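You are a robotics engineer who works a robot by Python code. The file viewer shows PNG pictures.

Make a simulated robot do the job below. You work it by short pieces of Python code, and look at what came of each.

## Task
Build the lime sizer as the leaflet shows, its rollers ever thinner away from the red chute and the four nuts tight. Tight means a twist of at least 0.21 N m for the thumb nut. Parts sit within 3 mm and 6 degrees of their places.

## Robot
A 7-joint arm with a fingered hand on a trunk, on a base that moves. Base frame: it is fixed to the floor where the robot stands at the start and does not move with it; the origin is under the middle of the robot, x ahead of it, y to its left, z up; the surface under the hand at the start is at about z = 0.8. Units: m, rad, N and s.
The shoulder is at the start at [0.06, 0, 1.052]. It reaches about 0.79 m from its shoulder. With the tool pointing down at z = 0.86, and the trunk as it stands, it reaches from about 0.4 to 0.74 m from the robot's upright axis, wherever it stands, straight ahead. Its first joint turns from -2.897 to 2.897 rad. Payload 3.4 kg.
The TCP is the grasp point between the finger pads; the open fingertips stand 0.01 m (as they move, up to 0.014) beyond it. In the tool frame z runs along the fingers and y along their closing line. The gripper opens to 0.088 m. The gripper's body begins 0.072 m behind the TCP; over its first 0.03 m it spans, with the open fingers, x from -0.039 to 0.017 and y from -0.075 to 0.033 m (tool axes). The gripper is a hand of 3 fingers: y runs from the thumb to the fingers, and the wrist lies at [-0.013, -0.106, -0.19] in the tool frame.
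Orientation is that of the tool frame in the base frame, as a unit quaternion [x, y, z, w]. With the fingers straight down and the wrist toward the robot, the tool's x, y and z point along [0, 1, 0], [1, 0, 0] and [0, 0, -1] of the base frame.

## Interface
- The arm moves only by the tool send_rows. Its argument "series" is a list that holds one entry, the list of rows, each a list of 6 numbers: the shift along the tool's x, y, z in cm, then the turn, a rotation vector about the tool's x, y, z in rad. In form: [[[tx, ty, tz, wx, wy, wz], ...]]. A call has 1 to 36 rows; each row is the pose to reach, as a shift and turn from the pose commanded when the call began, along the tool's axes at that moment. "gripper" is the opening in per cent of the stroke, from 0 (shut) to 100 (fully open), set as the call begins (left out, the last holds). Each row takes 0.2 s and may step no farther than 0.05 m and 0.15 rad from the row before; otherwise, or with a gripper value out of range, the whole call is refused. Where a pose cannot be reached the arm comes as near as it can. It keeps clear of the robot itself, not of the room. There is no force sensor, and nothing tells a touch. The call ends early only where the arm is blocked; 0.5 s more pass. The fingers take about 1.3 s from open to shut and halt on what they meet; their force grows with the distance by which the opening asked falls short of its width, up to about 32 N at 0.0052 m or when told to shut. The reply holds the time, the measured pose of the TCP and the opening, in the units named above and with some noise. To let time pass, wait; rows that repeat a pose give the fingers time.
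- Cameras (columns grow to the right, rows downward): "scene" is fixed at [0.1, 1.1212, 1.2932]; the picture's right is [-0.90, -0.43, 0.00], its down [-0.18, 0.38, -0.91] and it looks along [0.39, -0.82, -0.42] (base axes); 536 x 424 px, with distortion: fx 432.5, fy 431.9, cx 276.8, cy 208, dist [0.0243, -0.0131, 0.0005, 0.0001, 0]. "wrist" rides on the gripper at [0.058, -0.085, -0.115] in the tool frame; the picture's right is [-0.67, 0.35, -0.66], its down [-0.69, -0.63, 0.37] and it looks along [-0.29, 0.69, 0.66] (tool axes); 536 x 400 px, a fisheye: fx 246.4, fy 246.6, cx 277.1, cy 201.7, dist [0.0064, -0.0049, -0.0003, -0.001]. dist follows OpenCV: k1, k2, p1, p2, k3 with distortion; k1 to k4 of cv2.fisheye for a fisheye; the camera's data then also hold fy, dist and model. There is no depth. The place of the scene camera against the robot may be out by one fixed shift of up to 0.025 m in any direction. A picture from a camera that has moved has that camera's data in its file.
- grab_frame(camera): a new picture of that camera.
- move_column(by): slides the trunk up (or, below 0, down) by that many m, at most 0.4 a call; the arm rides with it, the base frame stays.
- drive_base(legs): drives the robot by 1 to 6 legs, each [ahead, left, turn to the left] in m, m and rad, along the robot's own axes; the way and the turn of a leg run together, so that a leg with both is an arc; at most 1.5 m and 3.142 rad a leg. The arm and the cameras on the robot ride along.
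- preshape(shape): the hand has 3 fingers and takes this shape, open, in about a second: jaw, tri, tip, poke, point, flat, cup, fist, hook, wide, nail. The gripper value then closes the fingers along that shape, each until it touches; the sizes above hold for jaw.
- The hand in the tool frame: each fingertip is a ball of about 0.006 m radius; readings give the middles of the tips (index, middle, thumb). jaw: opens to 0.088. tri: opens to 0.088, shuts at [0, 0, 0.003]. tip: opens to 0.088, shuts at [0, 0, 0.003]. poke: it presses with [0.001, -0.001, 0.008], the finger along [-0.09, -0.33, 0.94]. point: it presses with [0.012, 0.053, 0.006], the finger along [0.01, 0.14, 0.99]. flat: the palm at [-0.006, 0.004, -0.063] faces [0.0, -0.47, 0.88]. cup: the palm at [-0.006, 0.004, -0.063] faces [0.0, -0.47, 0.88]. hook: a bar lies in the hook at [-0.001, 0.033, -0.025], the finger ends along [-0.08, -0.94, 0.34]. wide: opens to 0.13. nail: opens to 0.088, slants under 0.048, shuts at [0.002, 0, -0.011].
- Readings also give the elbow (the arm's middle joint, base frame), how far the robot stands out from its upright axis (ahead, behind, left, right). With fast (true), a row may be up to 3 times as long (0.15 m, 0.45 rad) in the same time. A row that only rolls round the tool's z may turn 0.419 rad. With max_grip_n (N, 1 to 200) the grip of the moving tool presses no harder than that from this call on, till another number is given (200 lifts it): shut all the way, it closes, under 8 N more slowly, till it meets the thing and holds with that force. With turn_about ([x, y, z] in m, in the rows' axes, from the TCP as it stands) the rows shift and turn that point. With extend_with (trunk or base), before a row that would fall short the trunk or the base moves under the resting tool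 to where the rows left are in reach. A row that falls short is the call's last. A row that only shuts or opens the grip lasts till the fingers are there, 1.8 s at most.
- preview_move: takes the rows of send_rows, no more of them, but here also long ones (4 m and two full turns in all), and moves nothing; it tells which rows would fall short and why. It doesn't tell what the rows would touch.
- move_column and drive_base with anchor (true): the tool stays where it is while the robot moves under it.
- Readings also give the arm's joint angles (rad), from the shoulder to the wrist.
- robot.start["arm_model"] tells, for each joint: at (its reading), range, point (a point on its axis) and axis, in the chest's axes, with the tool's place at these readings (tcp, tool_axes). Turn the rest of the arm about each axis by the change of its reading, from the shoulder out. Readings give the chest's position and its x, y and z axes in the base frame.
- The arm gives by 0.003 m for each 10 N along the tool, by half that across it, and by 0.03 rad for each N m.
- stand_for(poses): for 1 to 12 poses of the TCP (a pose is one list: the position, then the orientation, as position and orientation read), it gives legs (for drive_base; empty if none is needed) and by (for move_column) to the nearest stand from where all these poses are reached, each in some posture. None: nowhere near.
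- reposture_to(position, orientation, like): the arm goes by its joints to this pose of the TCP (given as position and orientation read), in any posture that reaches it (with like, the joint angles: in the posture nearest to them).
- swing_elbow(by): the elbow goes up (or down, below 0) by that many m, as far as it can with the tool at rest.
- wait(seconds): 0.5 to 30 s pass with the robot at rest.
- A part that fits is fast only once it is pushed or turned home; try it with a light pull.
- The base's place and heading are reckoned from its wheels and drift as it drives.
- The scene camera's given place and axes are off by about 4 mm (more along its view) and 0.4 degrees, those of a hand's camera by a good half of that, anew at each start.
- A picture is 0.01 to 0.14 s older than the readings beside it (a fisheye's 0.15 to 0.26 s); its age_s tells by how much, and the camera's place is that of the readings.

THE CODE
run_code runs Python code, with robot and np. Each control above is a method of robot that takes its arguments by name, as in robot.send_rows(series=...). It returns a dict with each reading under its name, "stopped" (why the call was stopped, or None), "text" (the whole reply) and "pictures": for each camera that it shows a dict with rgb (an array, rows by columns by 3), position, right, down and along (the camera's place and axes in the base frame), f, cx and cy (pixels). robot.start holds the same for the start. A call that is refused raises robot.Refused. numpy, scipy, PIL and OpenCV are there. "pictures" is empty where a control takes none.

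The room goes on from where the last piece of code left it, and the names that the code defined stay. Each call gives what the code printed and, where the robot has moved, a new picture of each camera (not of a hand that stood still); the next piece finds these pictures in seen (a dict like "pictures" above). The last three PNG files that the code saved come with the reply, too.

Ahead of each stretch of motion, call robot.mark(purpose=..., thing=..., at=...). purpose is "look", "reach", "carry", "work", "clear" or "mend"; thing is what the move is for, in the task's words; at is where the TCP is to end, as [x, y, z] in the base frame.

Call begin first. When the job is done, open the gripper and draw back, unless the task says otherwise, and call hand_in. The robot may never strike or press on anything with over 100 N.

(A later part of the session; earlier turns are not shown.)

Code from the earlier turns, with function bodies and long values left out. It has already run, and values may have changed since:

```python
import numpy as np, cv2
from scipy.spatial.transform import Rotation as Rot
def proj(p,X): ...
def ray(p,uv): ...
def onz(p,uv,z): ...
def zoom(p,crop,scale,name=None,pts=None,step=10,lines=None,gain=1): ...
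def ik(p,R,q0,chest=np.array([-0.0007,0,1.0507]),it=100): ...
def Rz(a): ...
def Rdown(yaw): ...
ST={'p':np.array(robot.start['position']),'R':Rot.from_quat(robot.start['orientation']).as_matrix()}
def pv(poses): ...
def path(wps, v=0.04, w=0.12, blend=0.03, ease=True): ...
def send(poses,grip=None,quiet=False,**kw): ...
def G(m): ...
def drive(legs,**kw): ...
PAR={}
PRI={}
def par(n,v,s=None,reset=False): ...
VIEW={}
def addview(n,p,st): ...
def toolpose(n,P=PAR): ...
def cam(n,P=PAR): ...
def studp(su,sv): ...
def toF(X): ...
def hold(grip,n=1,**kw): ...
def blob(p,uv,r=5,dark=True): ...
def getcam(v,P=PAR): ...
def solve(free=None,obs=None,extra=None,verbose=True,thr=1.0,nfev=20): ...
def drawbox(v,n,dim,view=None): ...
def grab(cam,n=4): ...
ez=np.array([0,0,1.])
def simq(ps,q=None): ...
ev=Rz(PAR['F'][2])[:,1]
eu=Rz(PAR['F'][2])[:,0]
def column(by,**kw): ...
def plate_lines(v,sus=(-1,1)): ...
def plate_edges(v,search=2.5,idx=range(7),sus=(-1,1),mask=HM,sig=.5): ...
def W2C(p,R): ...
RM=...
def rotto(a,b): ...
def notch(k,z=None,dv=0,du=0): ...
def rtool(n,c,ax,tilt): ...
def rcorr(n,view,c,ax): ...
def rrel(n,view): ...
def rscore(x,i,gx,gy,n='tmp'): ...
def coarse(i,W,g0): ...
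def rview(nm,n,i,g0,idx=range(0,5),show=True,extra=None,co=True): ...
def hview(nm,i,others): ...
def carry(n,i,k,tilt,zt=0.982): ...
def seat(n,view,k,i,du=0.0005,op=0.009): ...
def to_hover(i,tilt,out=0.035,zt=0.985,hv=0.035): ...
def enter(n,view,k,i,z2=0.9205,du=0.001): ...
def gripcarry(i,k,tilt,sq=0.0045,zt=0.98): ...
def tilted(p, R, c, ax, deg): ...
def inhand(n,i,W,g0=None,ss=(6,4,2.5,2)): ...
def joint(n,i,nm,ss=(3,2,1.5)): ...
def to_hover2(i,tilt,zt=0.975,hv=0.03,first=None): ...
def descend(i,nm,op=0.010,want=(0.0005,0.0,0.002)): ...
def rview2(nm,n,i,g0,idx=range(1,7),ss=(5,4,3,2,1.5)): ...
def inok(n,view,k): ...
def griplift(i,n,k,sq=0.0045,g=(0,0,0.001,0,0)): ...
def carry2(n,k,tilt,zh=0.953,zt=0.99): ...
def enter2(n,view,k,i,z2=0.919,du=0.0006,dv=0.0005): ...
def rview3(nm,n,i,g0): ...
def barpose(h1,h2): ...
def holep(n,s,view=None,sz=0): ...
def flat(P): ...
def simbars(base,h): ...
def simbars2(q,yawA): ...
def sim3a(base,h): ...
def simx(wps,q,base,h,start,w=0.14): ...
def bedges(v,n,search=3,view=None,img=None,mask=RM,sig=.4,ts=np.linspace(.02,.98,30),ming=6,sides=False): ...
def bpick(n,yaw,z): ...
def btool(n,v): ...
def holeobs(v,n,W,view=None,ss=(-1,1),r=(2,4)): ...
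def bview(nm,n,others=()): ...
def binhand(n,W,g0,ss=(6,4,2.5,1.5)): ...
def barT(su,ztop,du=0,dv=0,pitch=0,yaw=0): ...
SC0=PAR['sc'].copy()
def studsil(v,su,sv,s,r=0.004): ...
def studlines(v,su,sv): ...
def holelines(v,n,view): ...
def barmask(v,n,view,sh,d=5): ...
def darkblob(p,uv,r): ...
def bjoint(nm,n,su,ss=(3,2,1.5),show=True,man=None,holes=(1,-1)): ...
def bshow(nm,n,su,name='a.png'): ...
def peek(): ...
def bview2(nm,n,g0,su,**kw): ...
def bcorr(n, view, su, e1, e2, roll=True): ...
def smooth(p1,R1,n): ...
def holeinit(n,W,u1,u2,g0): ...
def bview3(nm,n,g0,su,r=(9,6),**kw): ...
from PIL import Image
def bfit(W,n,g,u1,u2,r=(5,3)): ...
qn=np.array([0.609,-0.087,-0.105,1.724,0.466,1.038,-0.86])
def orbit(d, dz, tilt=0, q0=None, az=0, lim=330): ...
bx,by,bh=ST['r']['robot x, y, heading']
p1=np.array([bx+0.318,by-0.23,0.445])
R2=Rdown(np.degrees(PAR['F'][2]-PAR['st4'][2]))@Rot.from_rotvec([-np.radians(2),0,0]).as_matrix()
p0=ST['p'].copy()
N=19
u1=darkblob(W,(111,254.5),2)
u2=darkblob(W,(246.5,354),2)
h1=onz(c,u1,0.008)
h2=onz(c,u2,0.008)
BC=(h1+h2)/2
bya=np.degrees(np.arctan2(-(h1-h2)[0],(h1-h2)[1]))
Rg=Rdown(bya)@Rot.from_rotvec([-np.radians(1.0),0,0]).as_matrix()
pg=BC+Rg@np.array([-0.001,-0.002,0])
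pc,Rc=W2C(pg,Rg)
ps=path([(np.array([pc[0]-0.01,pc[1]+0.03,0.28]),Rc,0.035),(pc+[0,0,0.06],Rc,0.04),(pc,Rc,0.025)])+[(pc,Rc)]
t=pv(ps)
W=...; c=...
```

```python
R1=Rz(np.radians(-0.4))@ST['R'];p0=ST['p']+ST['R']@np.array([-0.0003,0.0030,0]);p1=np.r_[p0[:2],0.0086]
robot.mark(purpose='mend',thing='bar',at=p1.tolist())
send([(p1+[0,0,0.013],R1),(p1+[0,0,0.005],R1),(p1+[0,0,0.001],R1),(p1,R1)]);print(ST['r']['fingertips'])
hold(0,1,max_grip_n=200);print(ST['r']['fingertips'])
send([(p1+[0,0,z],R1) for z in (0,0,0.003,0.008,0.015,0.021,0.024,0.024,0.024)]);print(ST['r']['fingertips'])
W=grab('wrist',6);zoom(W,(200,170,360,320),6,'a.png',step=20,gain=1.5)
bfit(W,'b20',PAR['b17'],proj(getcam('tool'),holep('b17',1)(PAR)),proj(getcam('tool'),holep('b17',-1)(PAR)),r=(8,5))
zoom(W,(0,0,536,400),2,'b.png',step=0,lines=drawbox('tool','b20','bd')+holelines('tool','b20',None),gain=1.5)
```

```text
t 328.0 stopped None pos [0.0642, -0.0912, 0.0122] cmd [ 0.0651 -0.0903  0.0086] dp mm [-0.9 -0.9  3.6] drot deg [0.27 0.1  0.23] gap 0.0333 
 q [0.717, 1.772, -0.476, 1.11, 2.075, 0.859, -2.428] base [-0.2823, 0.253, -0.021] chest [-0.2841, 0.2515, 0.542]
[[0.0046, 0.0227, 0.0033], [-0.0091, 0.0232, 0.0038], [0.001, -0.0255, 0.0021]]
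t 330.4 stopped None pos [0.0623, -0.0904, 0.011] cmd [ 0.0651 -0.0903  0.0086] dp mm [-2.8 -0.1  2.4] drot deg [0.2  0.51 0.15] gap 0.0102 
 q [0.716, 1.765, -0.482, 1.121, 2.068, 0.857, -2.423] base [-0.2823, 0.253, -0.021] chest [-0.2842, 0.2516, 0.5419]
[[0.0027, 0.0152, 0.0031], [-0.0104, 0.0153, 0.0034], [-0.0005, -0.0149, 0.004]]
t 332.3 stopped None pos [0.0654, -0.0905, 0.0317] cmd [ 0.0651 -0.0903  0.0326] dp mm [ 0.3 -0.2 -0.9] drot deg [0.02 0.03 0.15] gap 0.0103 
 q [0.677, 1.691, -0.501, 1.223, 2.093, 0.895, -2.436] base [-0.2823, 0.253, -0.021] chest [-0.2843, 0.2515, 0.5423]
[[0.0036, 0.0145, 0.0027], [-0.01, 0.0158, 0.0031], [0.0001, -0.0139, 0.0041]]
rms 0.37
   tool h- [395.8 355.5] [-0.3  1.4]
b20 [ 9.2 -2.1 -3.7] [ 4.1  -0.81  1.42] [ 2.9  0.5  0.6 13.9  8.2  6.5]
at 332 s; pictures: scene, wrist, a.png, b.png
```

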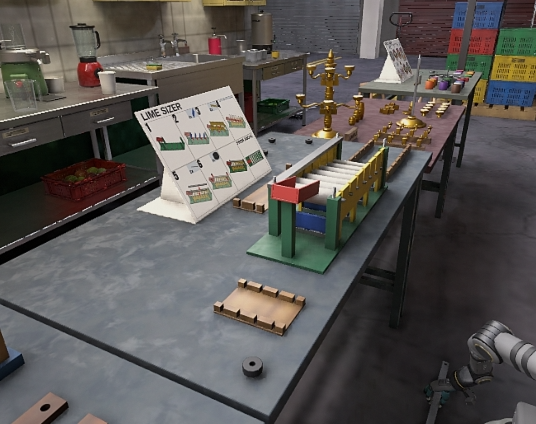

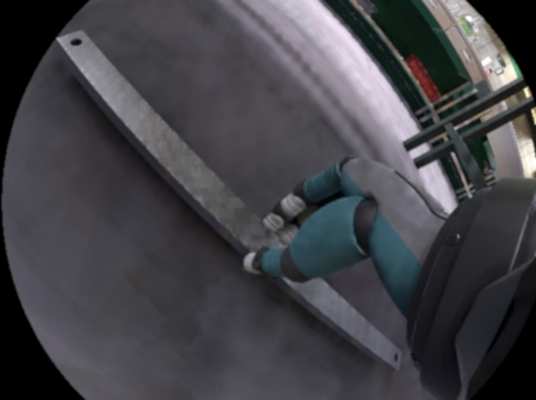

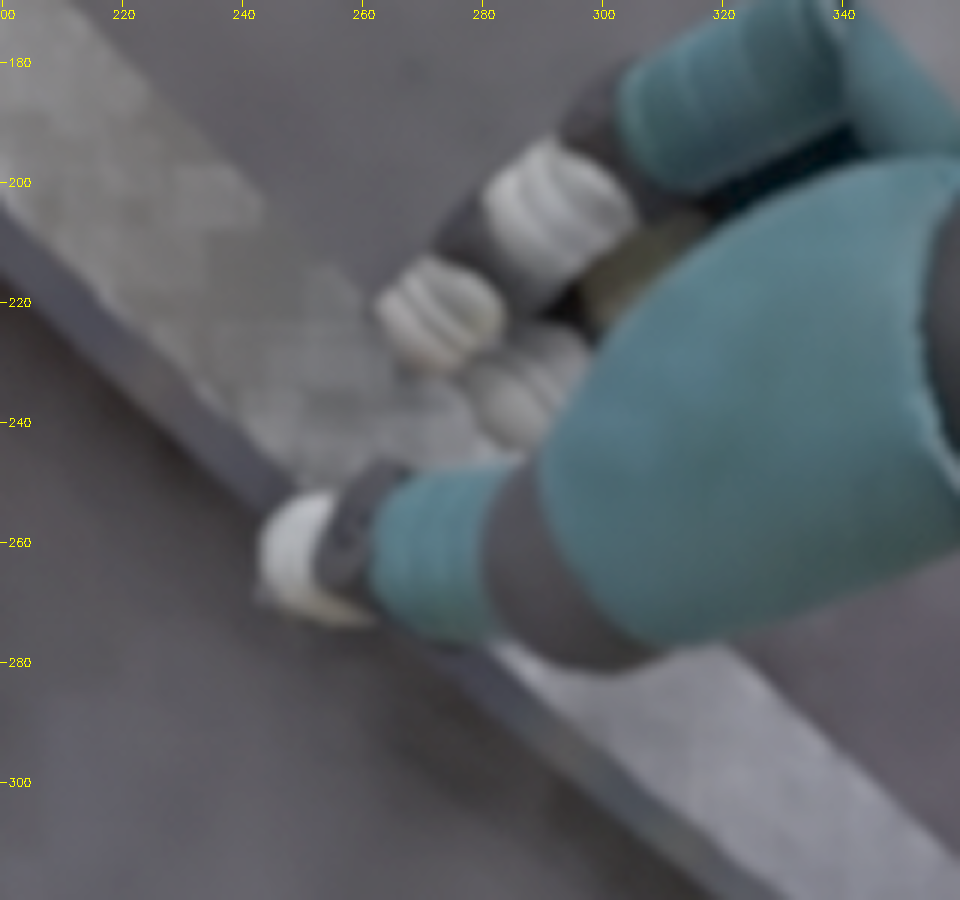

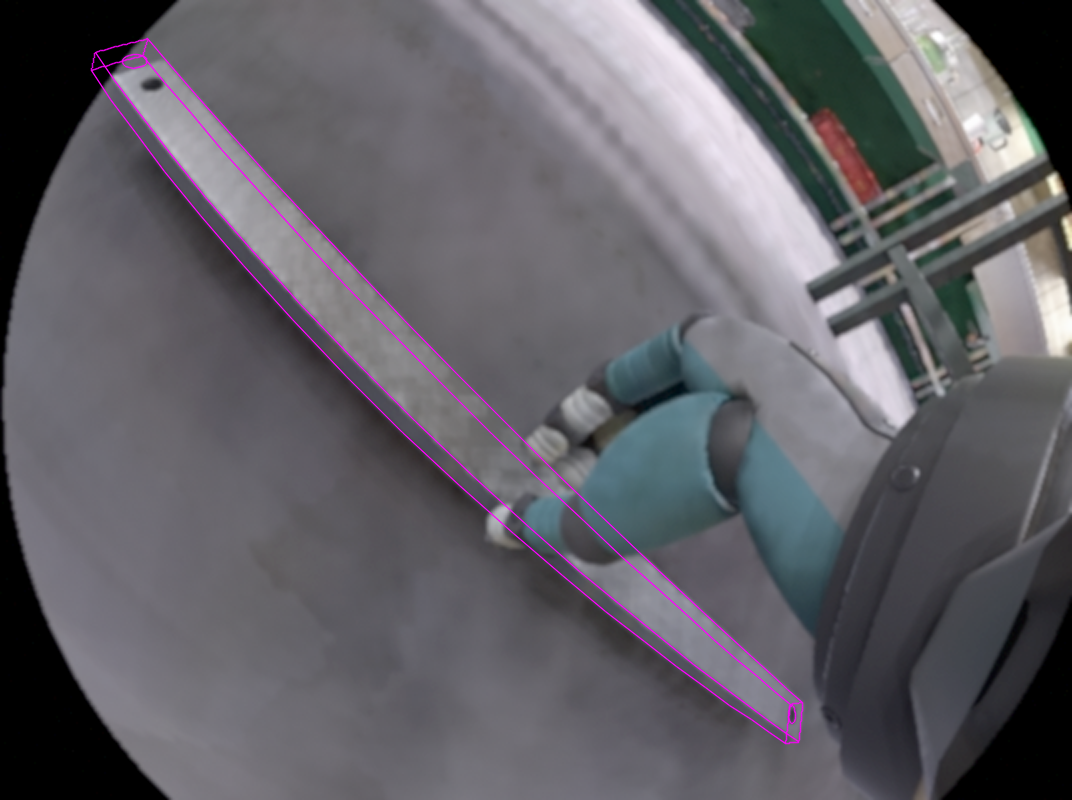

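```python
bfit(W,'b20',PAR['b17'],(76,42),(396,357),r=(5,2))
zoom(W,(0,0,536,400),2,'b.png',step=0,lines=drawbox('tool','b20','bd')+holelines('tool','b20',None),gain=1.5)
```

```text
rms 0.34
   tool h- [395.8 355.5] [-0.2  1.6]
b20 [-1.2  1.7  1.8] [ 0.84 -1.16  1.62] [ 2.3  0.4  0.5 15.2  7.1  5.4]
at 332 s; pictures: b.png
```

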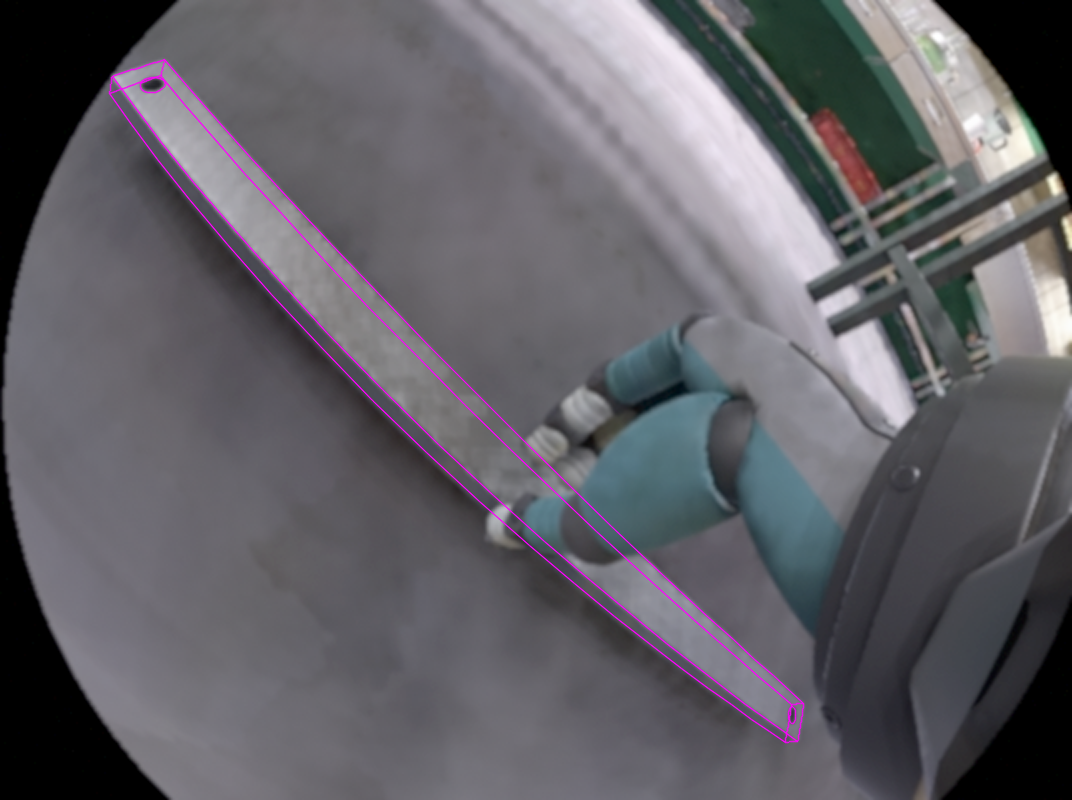

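```python
bx,by,bh=ST['r']['robot x, y, heading']
p1=np.array([bx+0.318,by-0.23,0.445]);R2=Rdown(np.degrees(PAR['F'][2]-PAR['st4'][2]))@Rot.from_rotvec([-np.radians(1),0,0]).as_matrix()
p0=ST['p'].copy();ps=[]
N=18
for k in range(1,N+1):
    s=k/N;s=s*s*(3-2*s);sl=np.clip((s-0.25)/0.75,0,1);sl=sl*sl*(3-2*sl)
    ps.append((np.r_[p0[:2]+sl*(p1[:2]-p0[:2]),p0[2]+s*(p1[2]-p0[2])],Rot.from_rotvec(s*Rot.from_matrix(R2@ST['R'].T).as_rotvec()).as_matrix()@ST['R']))
t=pv(ps);print(t[:150])
if t.startswith('every'):
    robot.mark(purpose='mend',thing='bar',at=p1.tolist())
    send(ps);print(ST['r']['fingertips'])
    W=grab('wrist',6);zoom(W,(0,0,536,400),2,'b.png',step=20,lines=drawbox('tool','b20','bd')+holelines('tool','b20',None),gain=1.5)
```

```text
every row is in reach
fingertips at the last pose, as now bent (base frame): [[0.05, 0.026, 0.443], [0.051, 0.012, 0.443], [0.021, 0.024, 0.441]]
t 336.3 stopped None pos [0.0339, 0.0232, 0.4475] cmd [0.0357 0.023  0.445 ] dp mm [-1.8  0.2  2.5] drot deg [ 0.02 -0.13  0.14] gap 0.0101 
 q [-0.15, -0.141, -1.1, 2.32, 0.749, 0.613, -1.522] base [-0.2823, 0.253, -0.021] chest [-0.2843, 0.2533, 0.5432]
[[0.0036, 0.0145, 0.0027], [-0.01, 0.0158, 0.0031], [-0.0026, -0.0138, 0.0043]]
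at 336 s; pictures: scene, wrist, b.png
```

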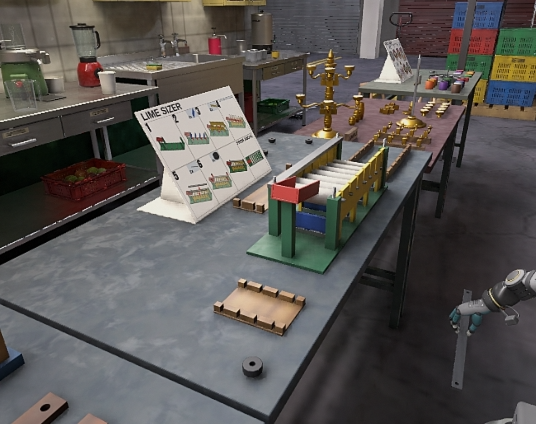

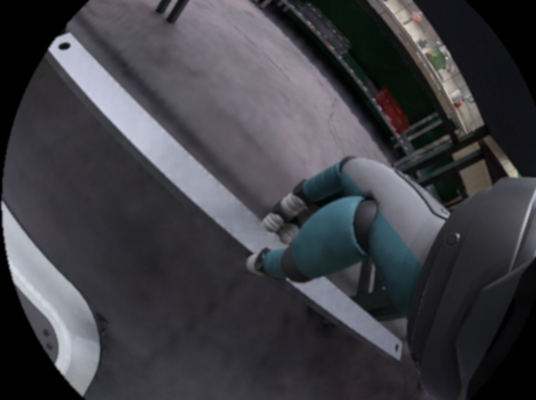

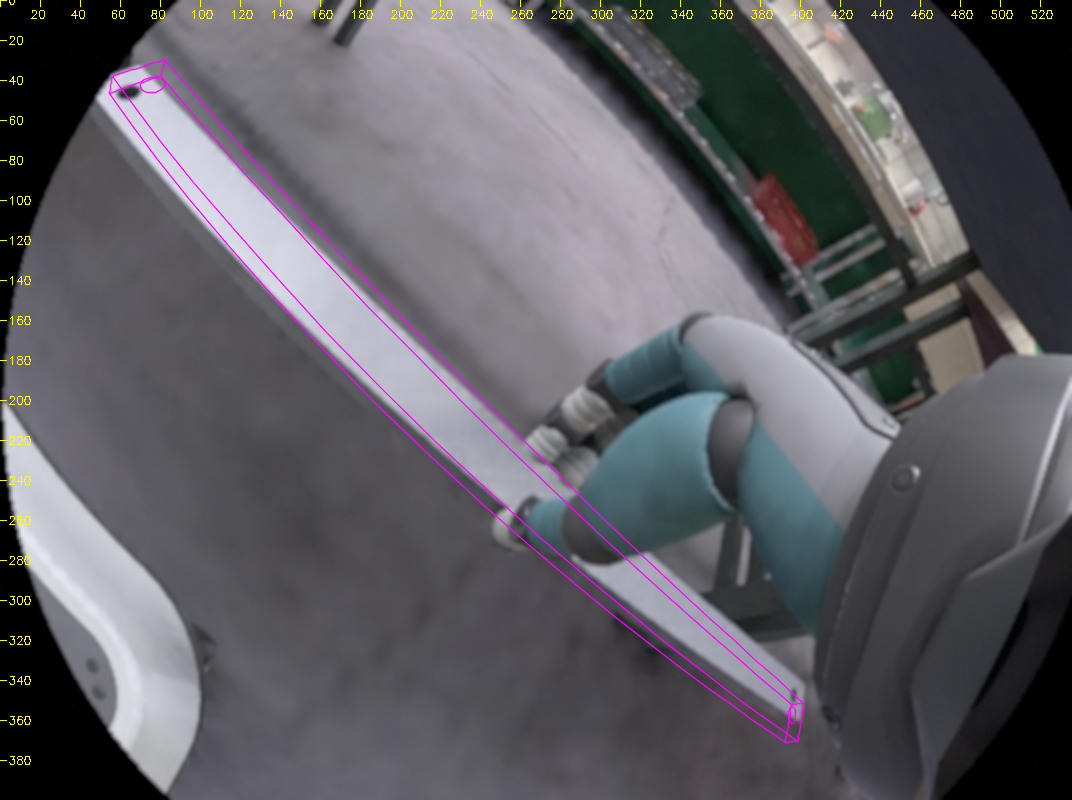

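```python
bfit(W,'b21',PAR['b20'],(64,46),(397,347),r=(5,2))
if PAR['b21'][2]<0.0035:
    robot.mark(purpose='mend',thing='bar',at=[0.036,0.023,1.0])
    column(0.4);print(ST['r']['fingertips'])
    W=grab('wrist',6);zoom(W,(0,0,536,400),2,'b.png',step=20,lines=drawbox('tool','b21','bd')+holelines('tool','b21',None),gain=1.5)
```

```text
rms 0.237
b21 [0.  2.7 2.5] [ 0.41 -1.12 -1.46] [ 2.8  0.4  0.7 17.1  8.8  6.5]
t 341.6 stopped None pos [0.0343, 0.0214, 0.8466] cmd [0.0357 0.023  0.845 ] dp mm [-1.4 -1.6  1.6] drot deg [ 0.1  -0.06  0.14] gap 0.0101 
 q [-0.171, -0.147, -1.121, 2.321, 0.744, 0.609, -1.518] base [-0.2823, 0.253, -0.021] chest [-0.2842, 0.253, 0.9437]
[[0.0061, 0.016, 0.0033], [-0.0098, 0.0154, 0.0019], [0.002, -0.0137, 0.0045]]
at 342 s; pictures: scene, wrist, b.png
```

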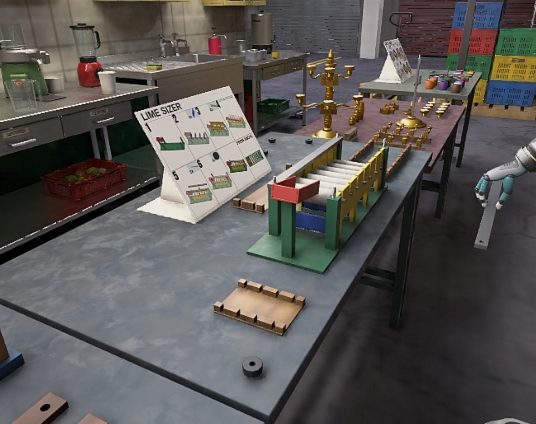

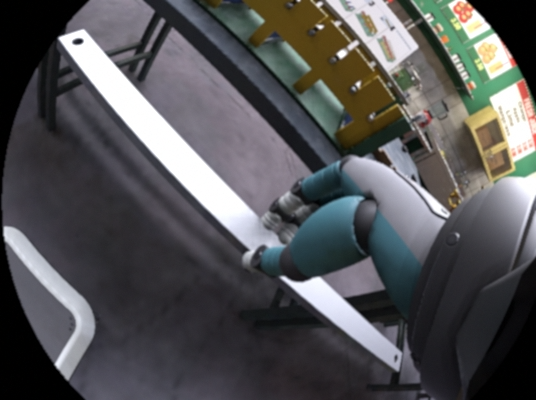

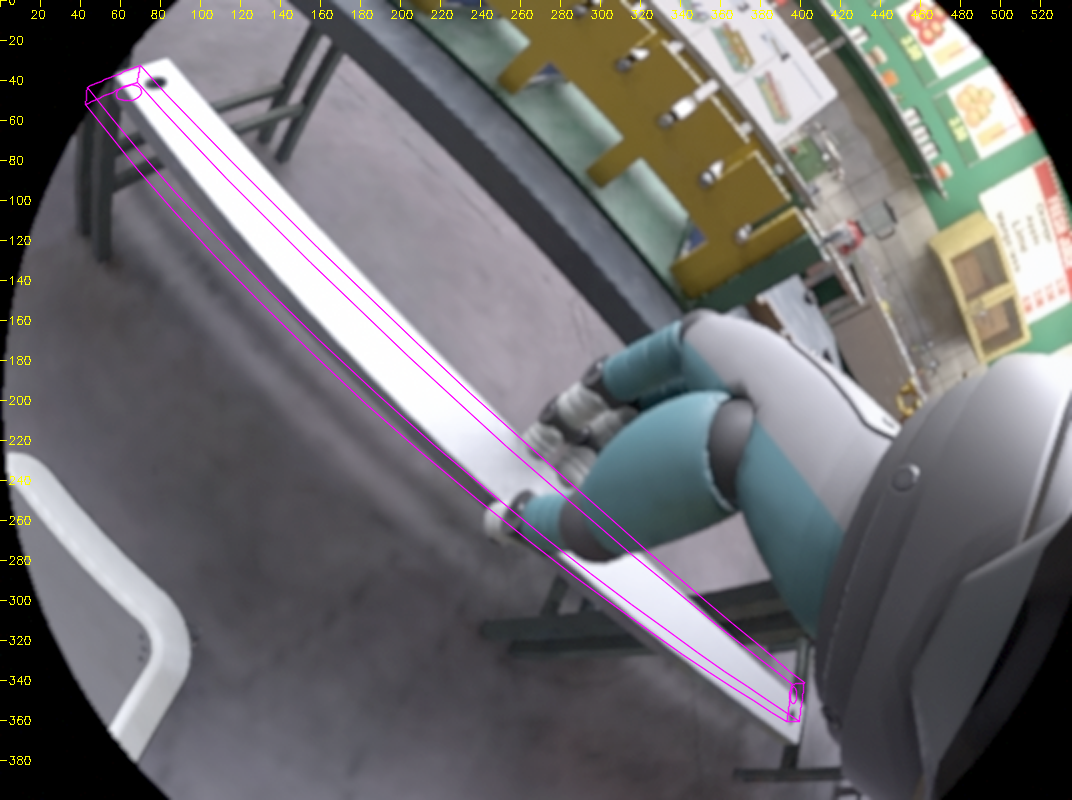

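```python
bfit(W,'b22',PAR['b20'],(77.5,41),(396,357),r=(5,2))
robot.mark(purpose='carry',thing='bar',at=[0.335,0.125,1.0])
column(0.155)
bx,by,bh=ST['r']['robot x, y, heading'];d=Rz(-bh)@np.array([0.016-bx,0.353-by,0])
drive([[float(d[0]),float(d[1]),0]]);print(ST['r']['fingertips'])
par('st5',PAR['st4'],[.01,.01,.02,.002],reset=True);ST['st']=5
W=grab('wrist',6);S=grab('scene',6);addview('W98',W,5);addview('SW98',S,5)
zoom(W,(0,0,536,400),2,'b.png',step=20,lines=drawbox('tool','b22','bd')+holelines('tool','b22',None)+studlines('W98',-1,1)+studlines('W98',-1,-1)+studlines('W98',1,1),gain=1)
```

```text
rms 0.249
   tool h- [395.5 357. ] [-0.  1.]
b22 [-0.4  2.   1.8] [-0.16 -1.29  2.09] [ 2.3  0.4  0.5 15.3  7.1  5.2]
t 344.1 stopped None pos [0.0341, 0.0231, 1.0008] cmd [0.0357 0.023  1.    ] dp mm [-1.6  0.1  0.8] drot deg [ 0.1  -0.06  0.14] gap 0.0105 
 q [-0.194, -0.148, -1.141, 2.318, 0.74, 0.607, -1.515] base [-0.2823, 0.253, -0.021] chest [-0.2848, 0.2532, 1.0974]
t 346.4 stopped None pos [0.3231, 0.1172, 1.0018] cmd [0.3231 0.1172 1.0018] dp mm [0. 0. 0.] drot deg [0. 0. 0.] gap 0.0105 
 q [-0.19, -0.152, -1.138, 2.318, 0.733, 0.607, -1.51] base [0.0072, 0.3523, -0.032] chest [0.0054, 0.3502, 1.0983]
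[[0.0062, 0.0148, 0.0034], [-0.0086, 0.0157, 0.0022], [0.0016, -0.0143, 0.0042]]
at 346 s; pictures: scene, wrist, b.png
```

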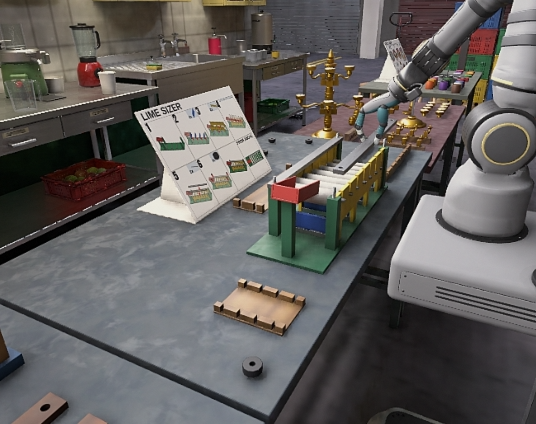

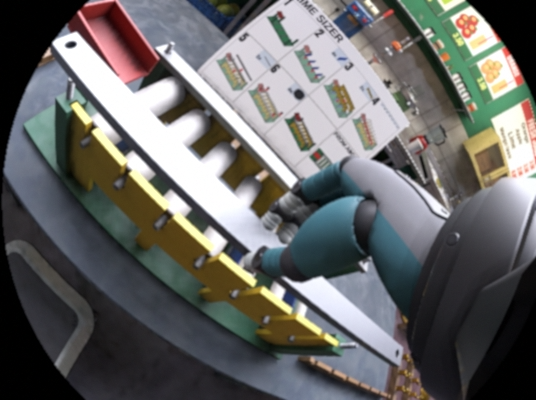

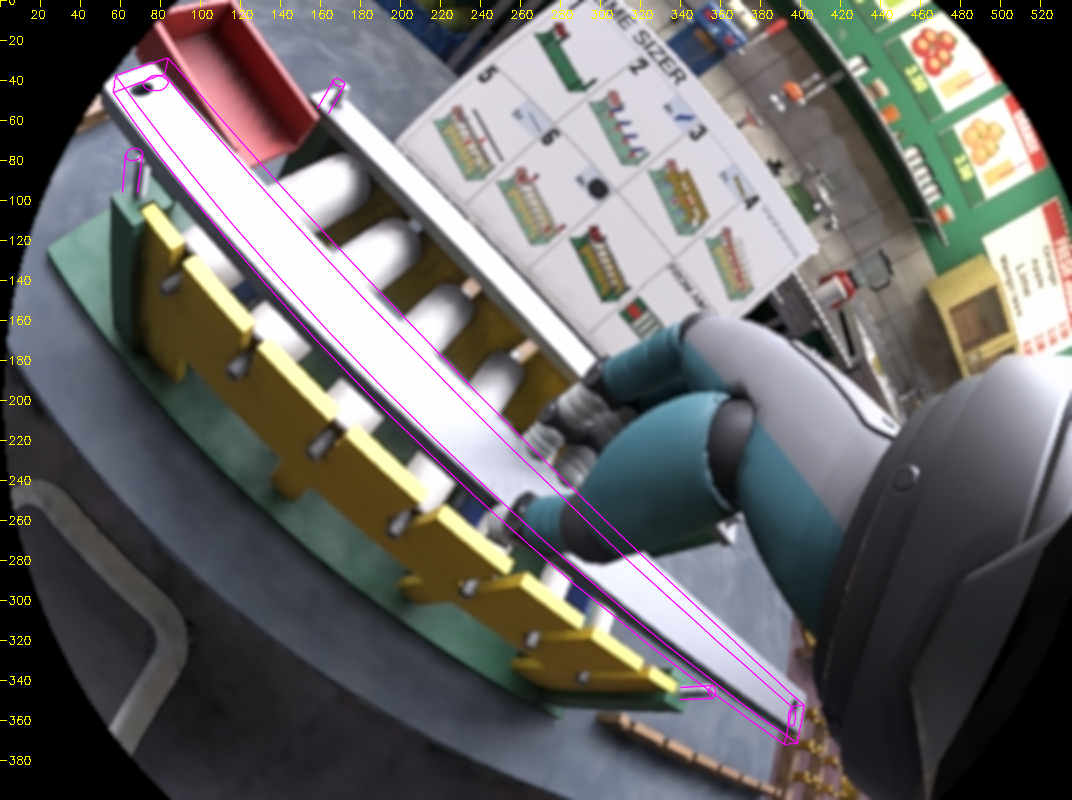

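```python
bfit(W,'b23',PAR['b22'],(71,44.5),(396.5,353),r=(5,2))
nm='W98';PAR['sc']=SC0.copy();PRI['v_'+nm]=(np.zeros(6),np.array([.0006]*3+[.0015]*3))
M=RM|barmask('tool','b23',None,(400,536))
# coarse: studs
E=[(nm,studp(-1,1),np.array([71.5,81.5]),1,'s+'),(nm,studp(-1,-1),np.array([355,345.5]),1,'s-'),(nm,studp(1,1),np.array([171.5,44.5]),1,'f+')]
solve(['st5'],E,[],verbose=True);print(PAR['st5'])
for s in(3,2,1.5):solve(['st5','v_'+nm],plate_edges(nm,s,sus=(-1,),mask=M),[],verbose=False)
print(PAR['st5'],PAR['v_'+nm])
PRI['v_'+nm]=(np.zeros(6),np.array([.002]*3+[.003]*3))
bjoint(nm,'b23',-1)
zoom(W,(0,0,536,400),2,'b.png',step=20,lines=drawbox('tool','b23','bd')+holelines('tool','b23',None)+studlines('W98',-1,1)+studlines('W98',-1,-1)+studlines('W98',1,1)+plate_lines(nm),gain=1)
```

```text
rms 0.24
b23 [-1.4  2.   1.9] [-0.57 -1.22  0.18] [ 2.5  0.4  0.6 16.7  7.7  5.6]
rms 0.406
[0.0002 0.0079 0.0103 0.0022]
[0.0004 0.0061 0.0125 0.    ] [-0.      0.      0.0001  0.0001  0.0001  0.    ]
rms 0.427
   edge W98 lip-1 0 -1 1 -1.3 0.0
   edge W98 lip-1 1 -1 1 -0.84 0.0
   edge W98 lip-1 2 -1 1 -0.72 0.0
   edge W98 lip-1 5 1 1 0.72 0.0
   edge W98 bot-1 5 1 -1.29 0.0
   edge W98 lip-1 6 1 1 0.72 0.0
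   edge W98 bot-1 6 1 0.74 0.0
   edge W98 stud-1 -1 1 -0.9 0.0
   edge W98 stud1 -1 5 0.78 0.16
   edge W98 stud1 1 1 1.0 0.0
   edge tool b23 bot-1 24 0.66 0.46
   edge tool b23 end1 1 0.67 0.0
   tool hole-1 [396.8 352.5] [0.1 1.1]
   SW98 Shole-1 [392.7 121.2] [-0.7 -1.9]
v [-0.0006 -0.0002  0.0009  0.0027 -0.0019  0.0011] b [0.5 1.9 2. ] [-0.87 -1.68  0.64] sc [-0.1 -0.1  0.1 -0.2 -0.   0.1]
hole 1 [-9.4 -4.7 35.9]
hole -1 [-13.1  -4.5  46.4]
at 346 s; pictures: a.png, b.png
```

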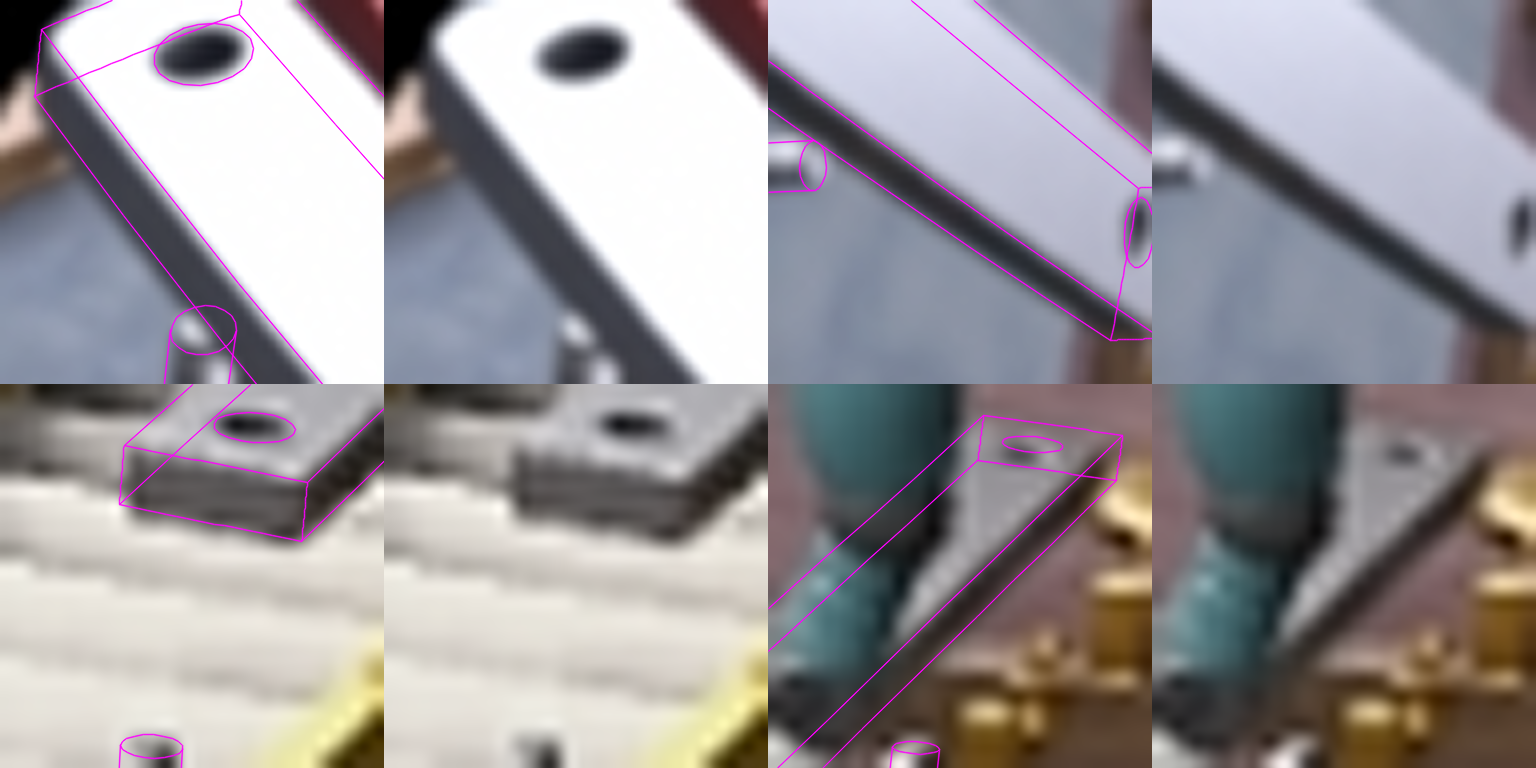

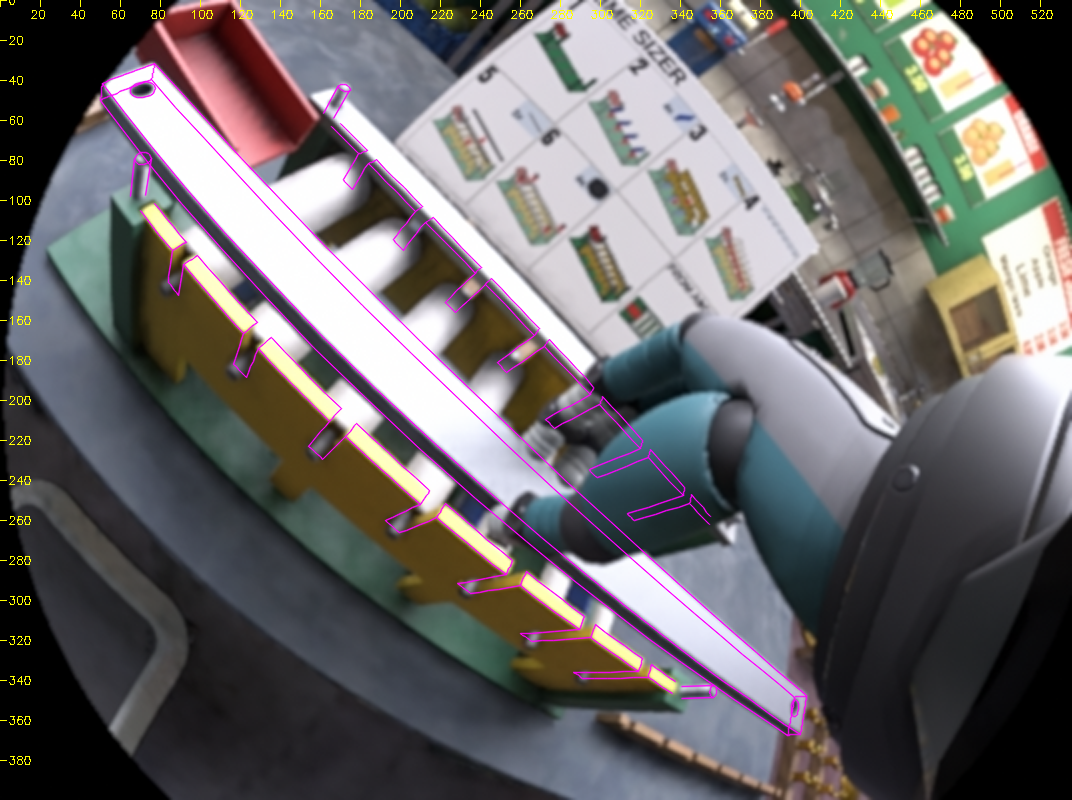

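```python
PAR['b23'][0]-=0.001
p1,R1=bcorr('b23','W98',-1,(0,0,4.5),(0,0,8),roll=False)
print(p1-ST['p'],np.degrees(Rot.from_matrix(R1@ST['R'].T).as_rotvec()))
robot.mark(purpose='carry',thing='bar',at=p1.tolist())
send(smooth(p1,R1,8)+[(p1,R1)]*3)
print(ST['r']['fingertips'])
def findholes(W,g):
    # search over in-hand yaw/pitch for both dark holes
    G_=cv2.GaussianBlur(W['rgb'].astype(np.float32).mean(2),(0,0),1.0);Mx=cv2.dilate(G_,np.ones((9,9),np.uint8));Mn=cv2.morphologyEx(G_,cv2.MORPH_CLOSE,cv2.getStructuringElement(cv2.MORPH_ELLIPSE,(15,15)))
    D=Mn-G_;c=getcam('tool');best=(-1,)
    for ya in np.arange(-9,9.1,0.25):
        for pi in np.arange(-3,3.1,0.5):
            x=g.copy();x[5]=np.radians(ya);x[4]=g[4]+np.radians(pi);P=dict(PAR,g=x)
            U=proj(c,np.array([holep('g',1)(P),holep('g',-1)(P)]));I=np.round(U).astype(int)
            sc=[D[max(v-2,0):v+3,u-2:u+3].max() for u,v in I]
            s=np.sqrt(sc[0]*sc[1])-0.5*abs(pi)
            if s>best[0]:best=(s,U,x)
    return best
def bview4(nm,n,g0,su=-1,**kw):
    W=grab('wrist',5);S=grab('scene',6);addview(nm,W,ST['st']);addview('S'+nm,S,ST['st']);PAR['sc']=SC0.copy()
    PRI['v_'+nm]=(np.zeros(6),np.array([.002]*3+[.003]*3))
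    s,U,x=findholes(W,g0);print(round(s),np.round(U,1).tolist());bfit(W,n,x,U[0],U[1],r=(5,2))
    for s in(4,2.5):solve(['v_'+nm],plate_edges(nm,s,sus=(su,),mask=RM|barmask('tool',n,None,(400,536))),[],verbose=False)
    bjoint(nm,n,su,**kw);return W,S
W,S=bview4('W99','b24',PAR['b23'])
```

```text
[ 0.0115  0.0049 -0.0349] [ 0.9922 -0.0387  0.5232]
t 348.7 stopped None pos [0.3341, 0.1222, 0.9682] cmd [0.3346 0.1221 0.9669] dp mm [-0.5  0.1  1.3] drot deg [-0.03  0.02 -0.03] gap 0.0105 
 q [-0.225, 0.134, -1.208, 2.332, 1.178, 0.724, -1.857] base [0.0071, 0.3523, -0.032] chest [0.0052, 0.3501, 1.0983]
[[0.0062, 0.0148, 0.0034], [-0.0086, 0.0157, 0.0022], [0.0016, -0.0143, 0.0042]]
138 [[70.0, 45.5], [397.4, 352.7]]
rms 0.283
   tool h- [396.7 352.2] [-0.5  1.2]
b24 [-2.8  1.6  1.7] [ 0.15 -0.96  0.17] [ 2.4  0.4  0.6 16.6  7.5  5.6]
rms 0.528
   edge W99 lip-1 0 1 1 -0.75 0.0
   edge W99 side-1 0 1 2 -1.04 0.21
   edge W99 lip-1 2 -1 1 0.82 0.0
   edge W99 bot-1 3 1 0.74 0.0
   edge W99 lip-1 5 -1 1 -0.96 0.0
   edge W99 side-1 5 -1 3 -0.8 0.11
   edge W99 lip-1 6 -1 1 0.93 0.0
   edge tool b24 bot-1 17 0.53 0.45
   edge tool b24 end1 1 0.68 0.0
   tool hole-1 [396.7 352.8] [0.5 1.1]
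   SW99 Shole-1 [387.  128.2] [0.1 2. ]
v [ 0.0001 -0.0006  0.0047 -0.0078  0.0001 -0.0016] b [2.6 1.9 2.1] [-0.58 -2.12  0.98] sc [ 0.1 -0.1  0.1  0.  -0.1 -0.1]
hole 1 [0.1 2.4 5.4]
hole -1 [-4.5  2.6 16.1]
at 349 s; pictures: scene, wrist, a.png
```

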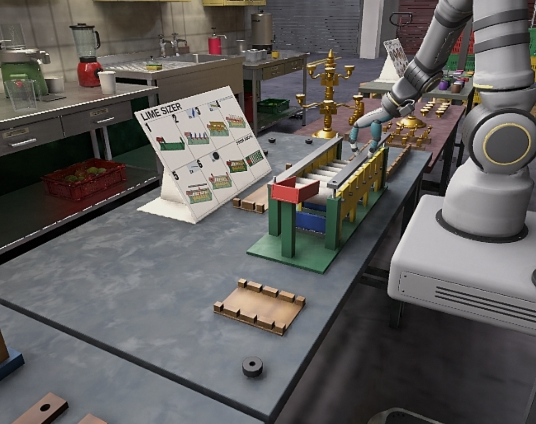

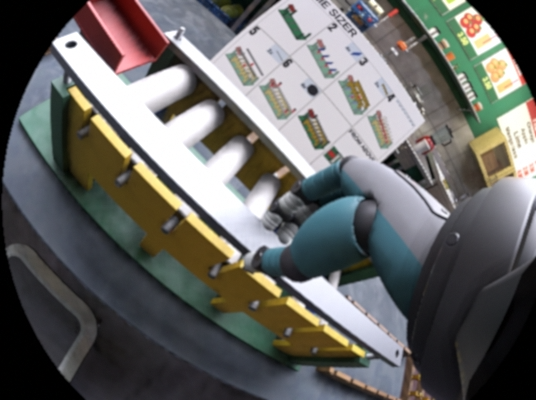

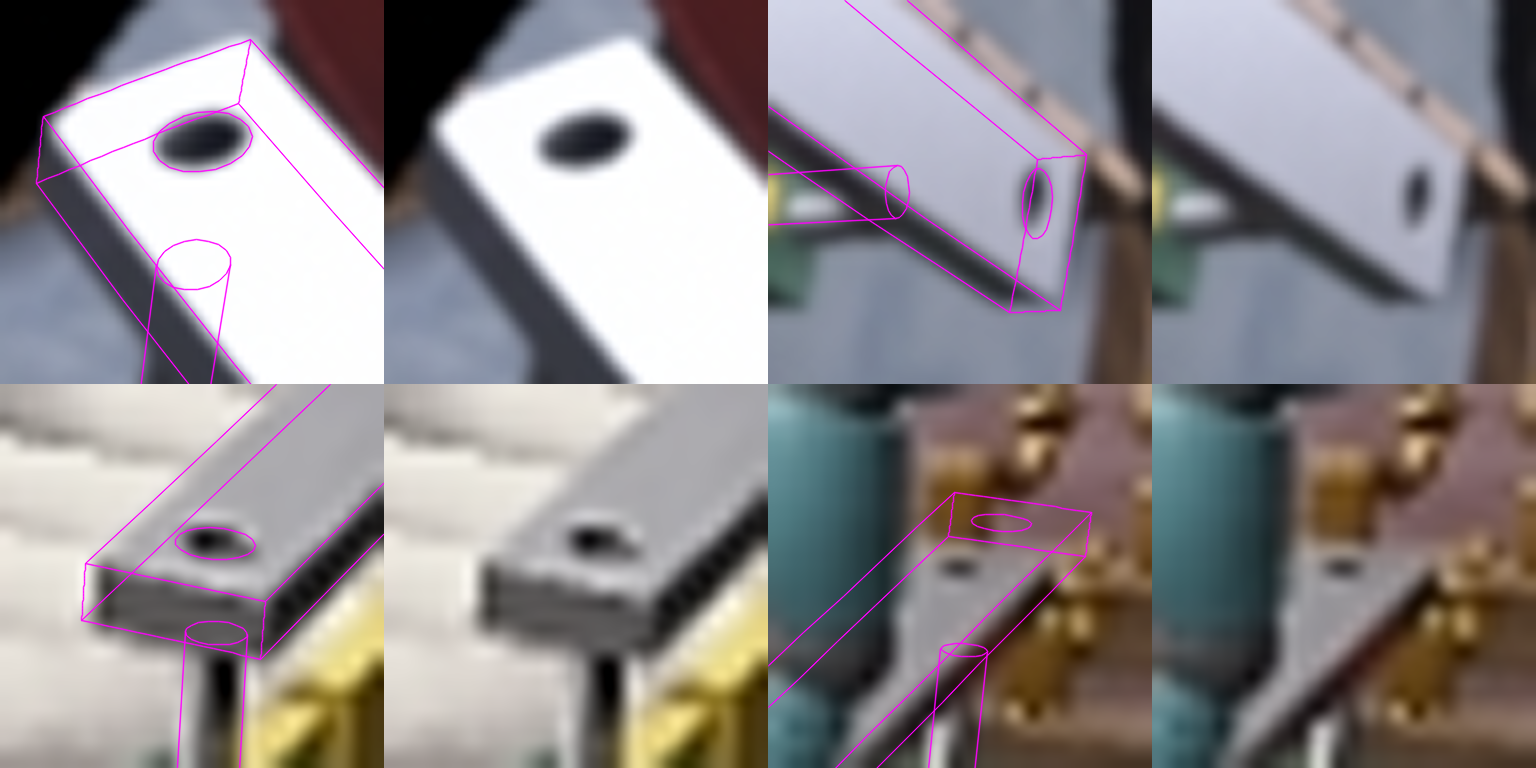

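```python
def bjoint2(nm,n,su=-1,hs=None,show=True,ss=(2,1.5)):
    W=VIEW[nm]['p'];sn='S'+nm;S=VIEW[sn]['p'];c=getcam('tool');cs_=cam(sn)
    hw=[blob(W,proj(c,holep(n,1)(PAR)),5),blob(W,proj(c,holep(n,-1)(PAR)),3)]
    H=[('tool',holep(n,1),hw[0],.3,'h+'),('tool',holep(n,-1),hw[1],.5,'h-')]
    for s,u in zip((1,-1),hs):
        if u is not None:H.append((sn,holep(n,s,nm),np.array(u,float),.25,'Sh%d'%s))
    M=RM|barmask('tool',n,None,(400,536));PRI['sc']=(SC0.copy(),np.array([.0005]*3+[.0005]*3))
    for s in ss:
        solve(['v_'+nm,n],H+bedges('tool',n,s,img=W['rgb'],ming=4)+plate_edges(nm,s,sus=(su,),mask=M),[],verbose=False)
    solve(['v_'+nm,n],H+bedges('tool',n,s,img=W['rgb'],ming=4)+plate_edges(nm,s,sus=(su,),mask=M),[],verbose=False)
    for o in H:print(o[4],np.round(proj(getcam(o[0]),o[1](PAR))-o[2],2),end=' ')
    print('\nv',PAR['v_'+nm],'b',np.round(PAR[n][:3]*1000,1),np.round(np.degrees(PAR[n][3:]),2))
    for s in(1,-1):
        d=holep(n,s,nm,1)(PAR)-studp(su,s)(PAR);print('hole',s,np.round(1000*np.array([d@eu,d@ev,d@ez]),1))
    if show:bshow(nm,n,su)
PAR['sc']=SC0.copy();PAR['v_W99'][:]=0
bfit(W,'b24',PAR['b23'],(70,45.5),(396.7,352.7),r=(5,2))
a=zoom(S,(320,165,350,205),16,None,step=5);b=zoom(S,(370,120,400,160),16,None,step=5);
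s1=darkblob(S,proj(cam('SW99'),holep('b24',1,'W99')(PAR)),3);s2=darkblob(S,(384.5,133),2);print(s1,s2)
a=zoom(S,(320,165,350,205),16,None,step=5,pts=[s1]);b=zoom(S,(370,120,400,160),16,None,step=5,pts=[s2]);Image.fromarray(np.hstack([a,b])).save('b.png')
bjoint2('W99','b24',hs=(s1,s2))
```

```text
rms 0.283
   tool h- [396.7 352.2] [-0.5  1.2]
b24 [-2.8  1.6  1.7] [ 0.15 -0.96  0.17] [ 2.4  0.4  0.6 16.6  7.5  5.6]
[333.7944 181.4419] [385.4747 132.7307]
h+ [-0.22 -0.04] h- [-0.29  0.62] Sh1 [ 0.04 -0.05] Sh-1 [1.13 0.1 ] 
v [ 0.0008 -0.0004  0.0004  0.002   0.0015 -0.0077] b [0.7 2.1 2.3] [-0.31 -1.6   0.63]
hole 1 [0.9 1.  4.7]
hole -1 [-3.6  1.1  7.9]
at 349 s; pictures: b.png, a.png
```

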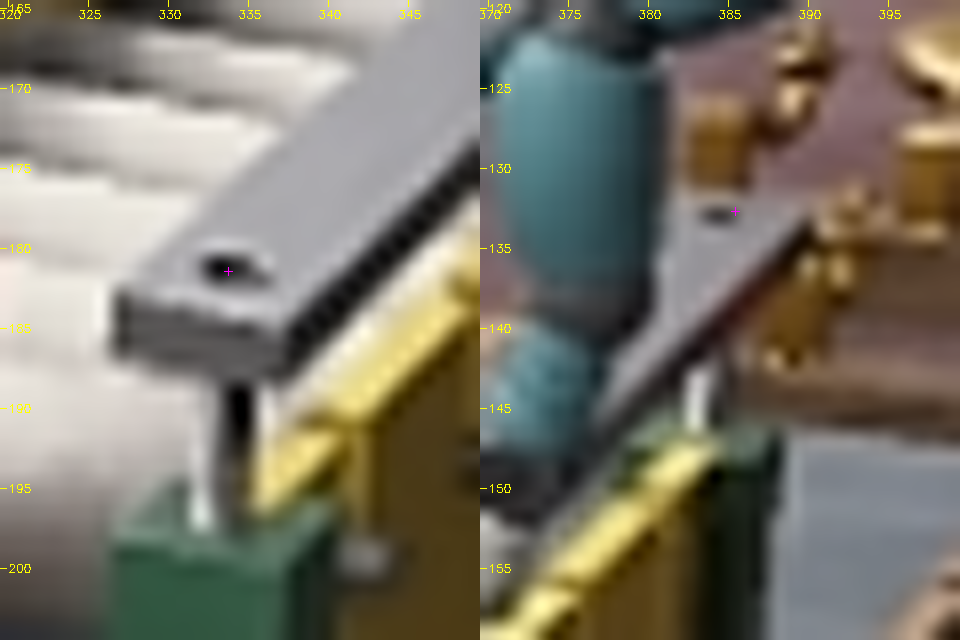

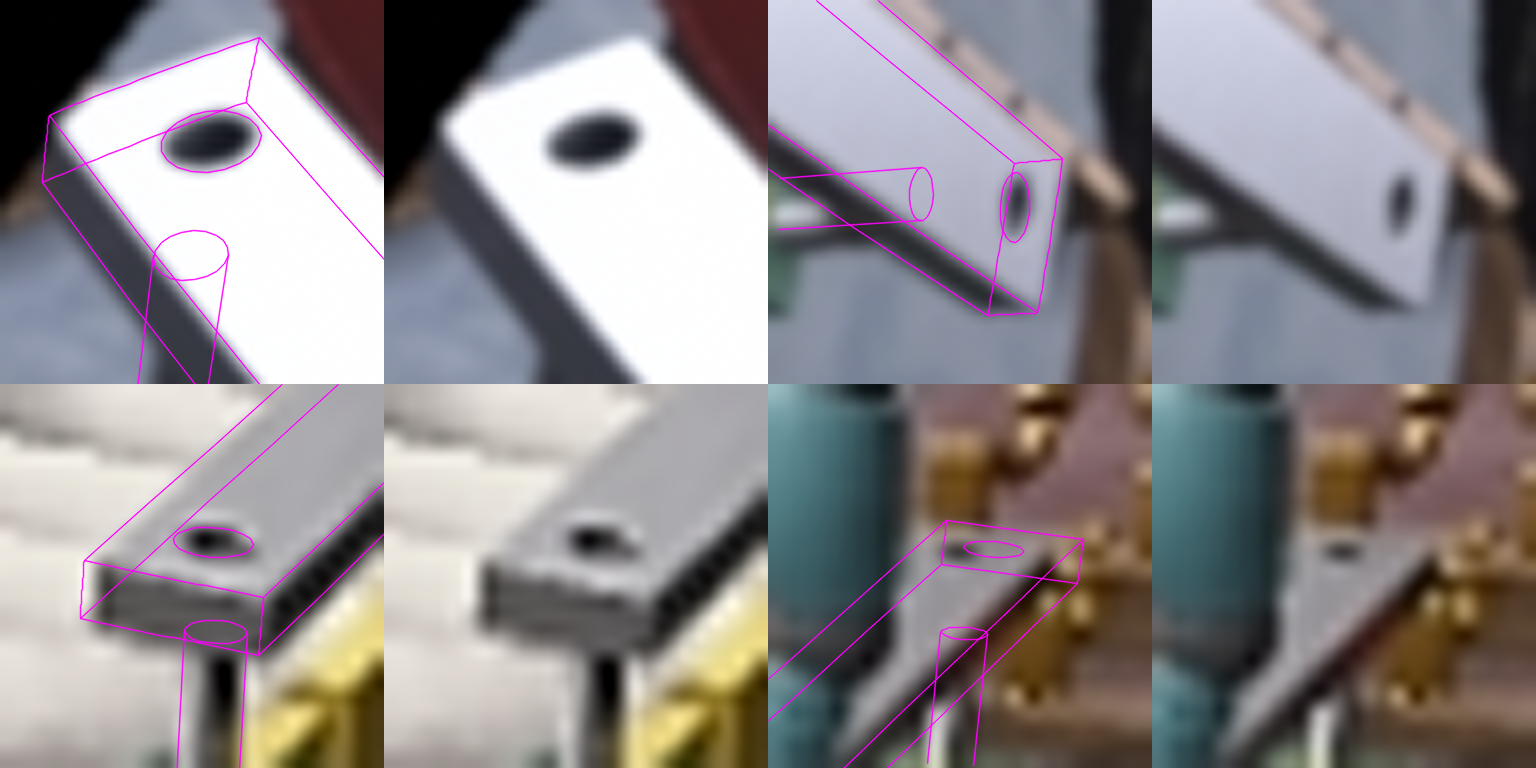

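```python
def wonly(nm,n,su=-1):
    PAR['v_'+nm][:]=0;M=RM|barmask('tool',n,None,(400,536))
    for s in(3,2,1.5):solve(['v_'+nm],plate_edges(nm,s,sus=(su,),mask=M),[],verbose=False)
    print('v',PAR['v_'+nm])
    for s in(1,-1):
        d=holep(n,s,nm,1)(PAR)-studp(su,s)(PAR);print('wrist hole',s,np.round(1000*np.array([d@eu,d@ev,d@ez]),1))
bfit(W,'b24',PAR['b23'],(70,45.5),(396.7,352.7),r=(5,2));wonly('W99','b24')
cs_=cam('SW99')
for s,u in((1,blob(S,(334,181.5),2)),(-1,blob(S,(384.4,132.9),2))):
    d=ray(cs_,u);X=studp(-1,s)(PAR);t=((X-cs_['position'])@ev)/(d@ev);Y=cs_['position']+t*d-X;print('scene',s,u,np.round(1000*np.array([Y@eu,Y@ev,Y@ez-0.008]),1))
print(VIEW['W99']['p'].get('age_s'),S.get('age_s'))
zoom(W,(0,0,536,400),2,'b.png',step=20,lines=drawbox('tool','b24','bd')+holelines('tool','b24',None)+studlines('W99',-1,1)+studlines('W99',-1,-1)+studlines('W99',1,1)+plate_lines('W99'),gain=1)
bshow('W99','b24',-1)
```

```text
rms 0.283
   tool h- [396.7 352.2] [-0.5  1.2]
b24 [-2.8  1.6  1.7] [ 0.15 -0.96  0.17] [ 2.4  0.4  0.6 16.6  7.5  5.6]
v [ 0.0005 -0.0008  0.0038 -0.0044  0.     -0.0007]
wrist hole 1 [-2.9 -2.8  9.7]
wrist hole -1 [-1.2 -2.8 10.9]
scene 1 [333.7649 181.3727] [1.2 0.  4.3]
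scene -1 [384.998  131.0308] [ 1.4 -0.  12.1]
0.194 0.125
at 349 s; pictures: b.png, a.png
```

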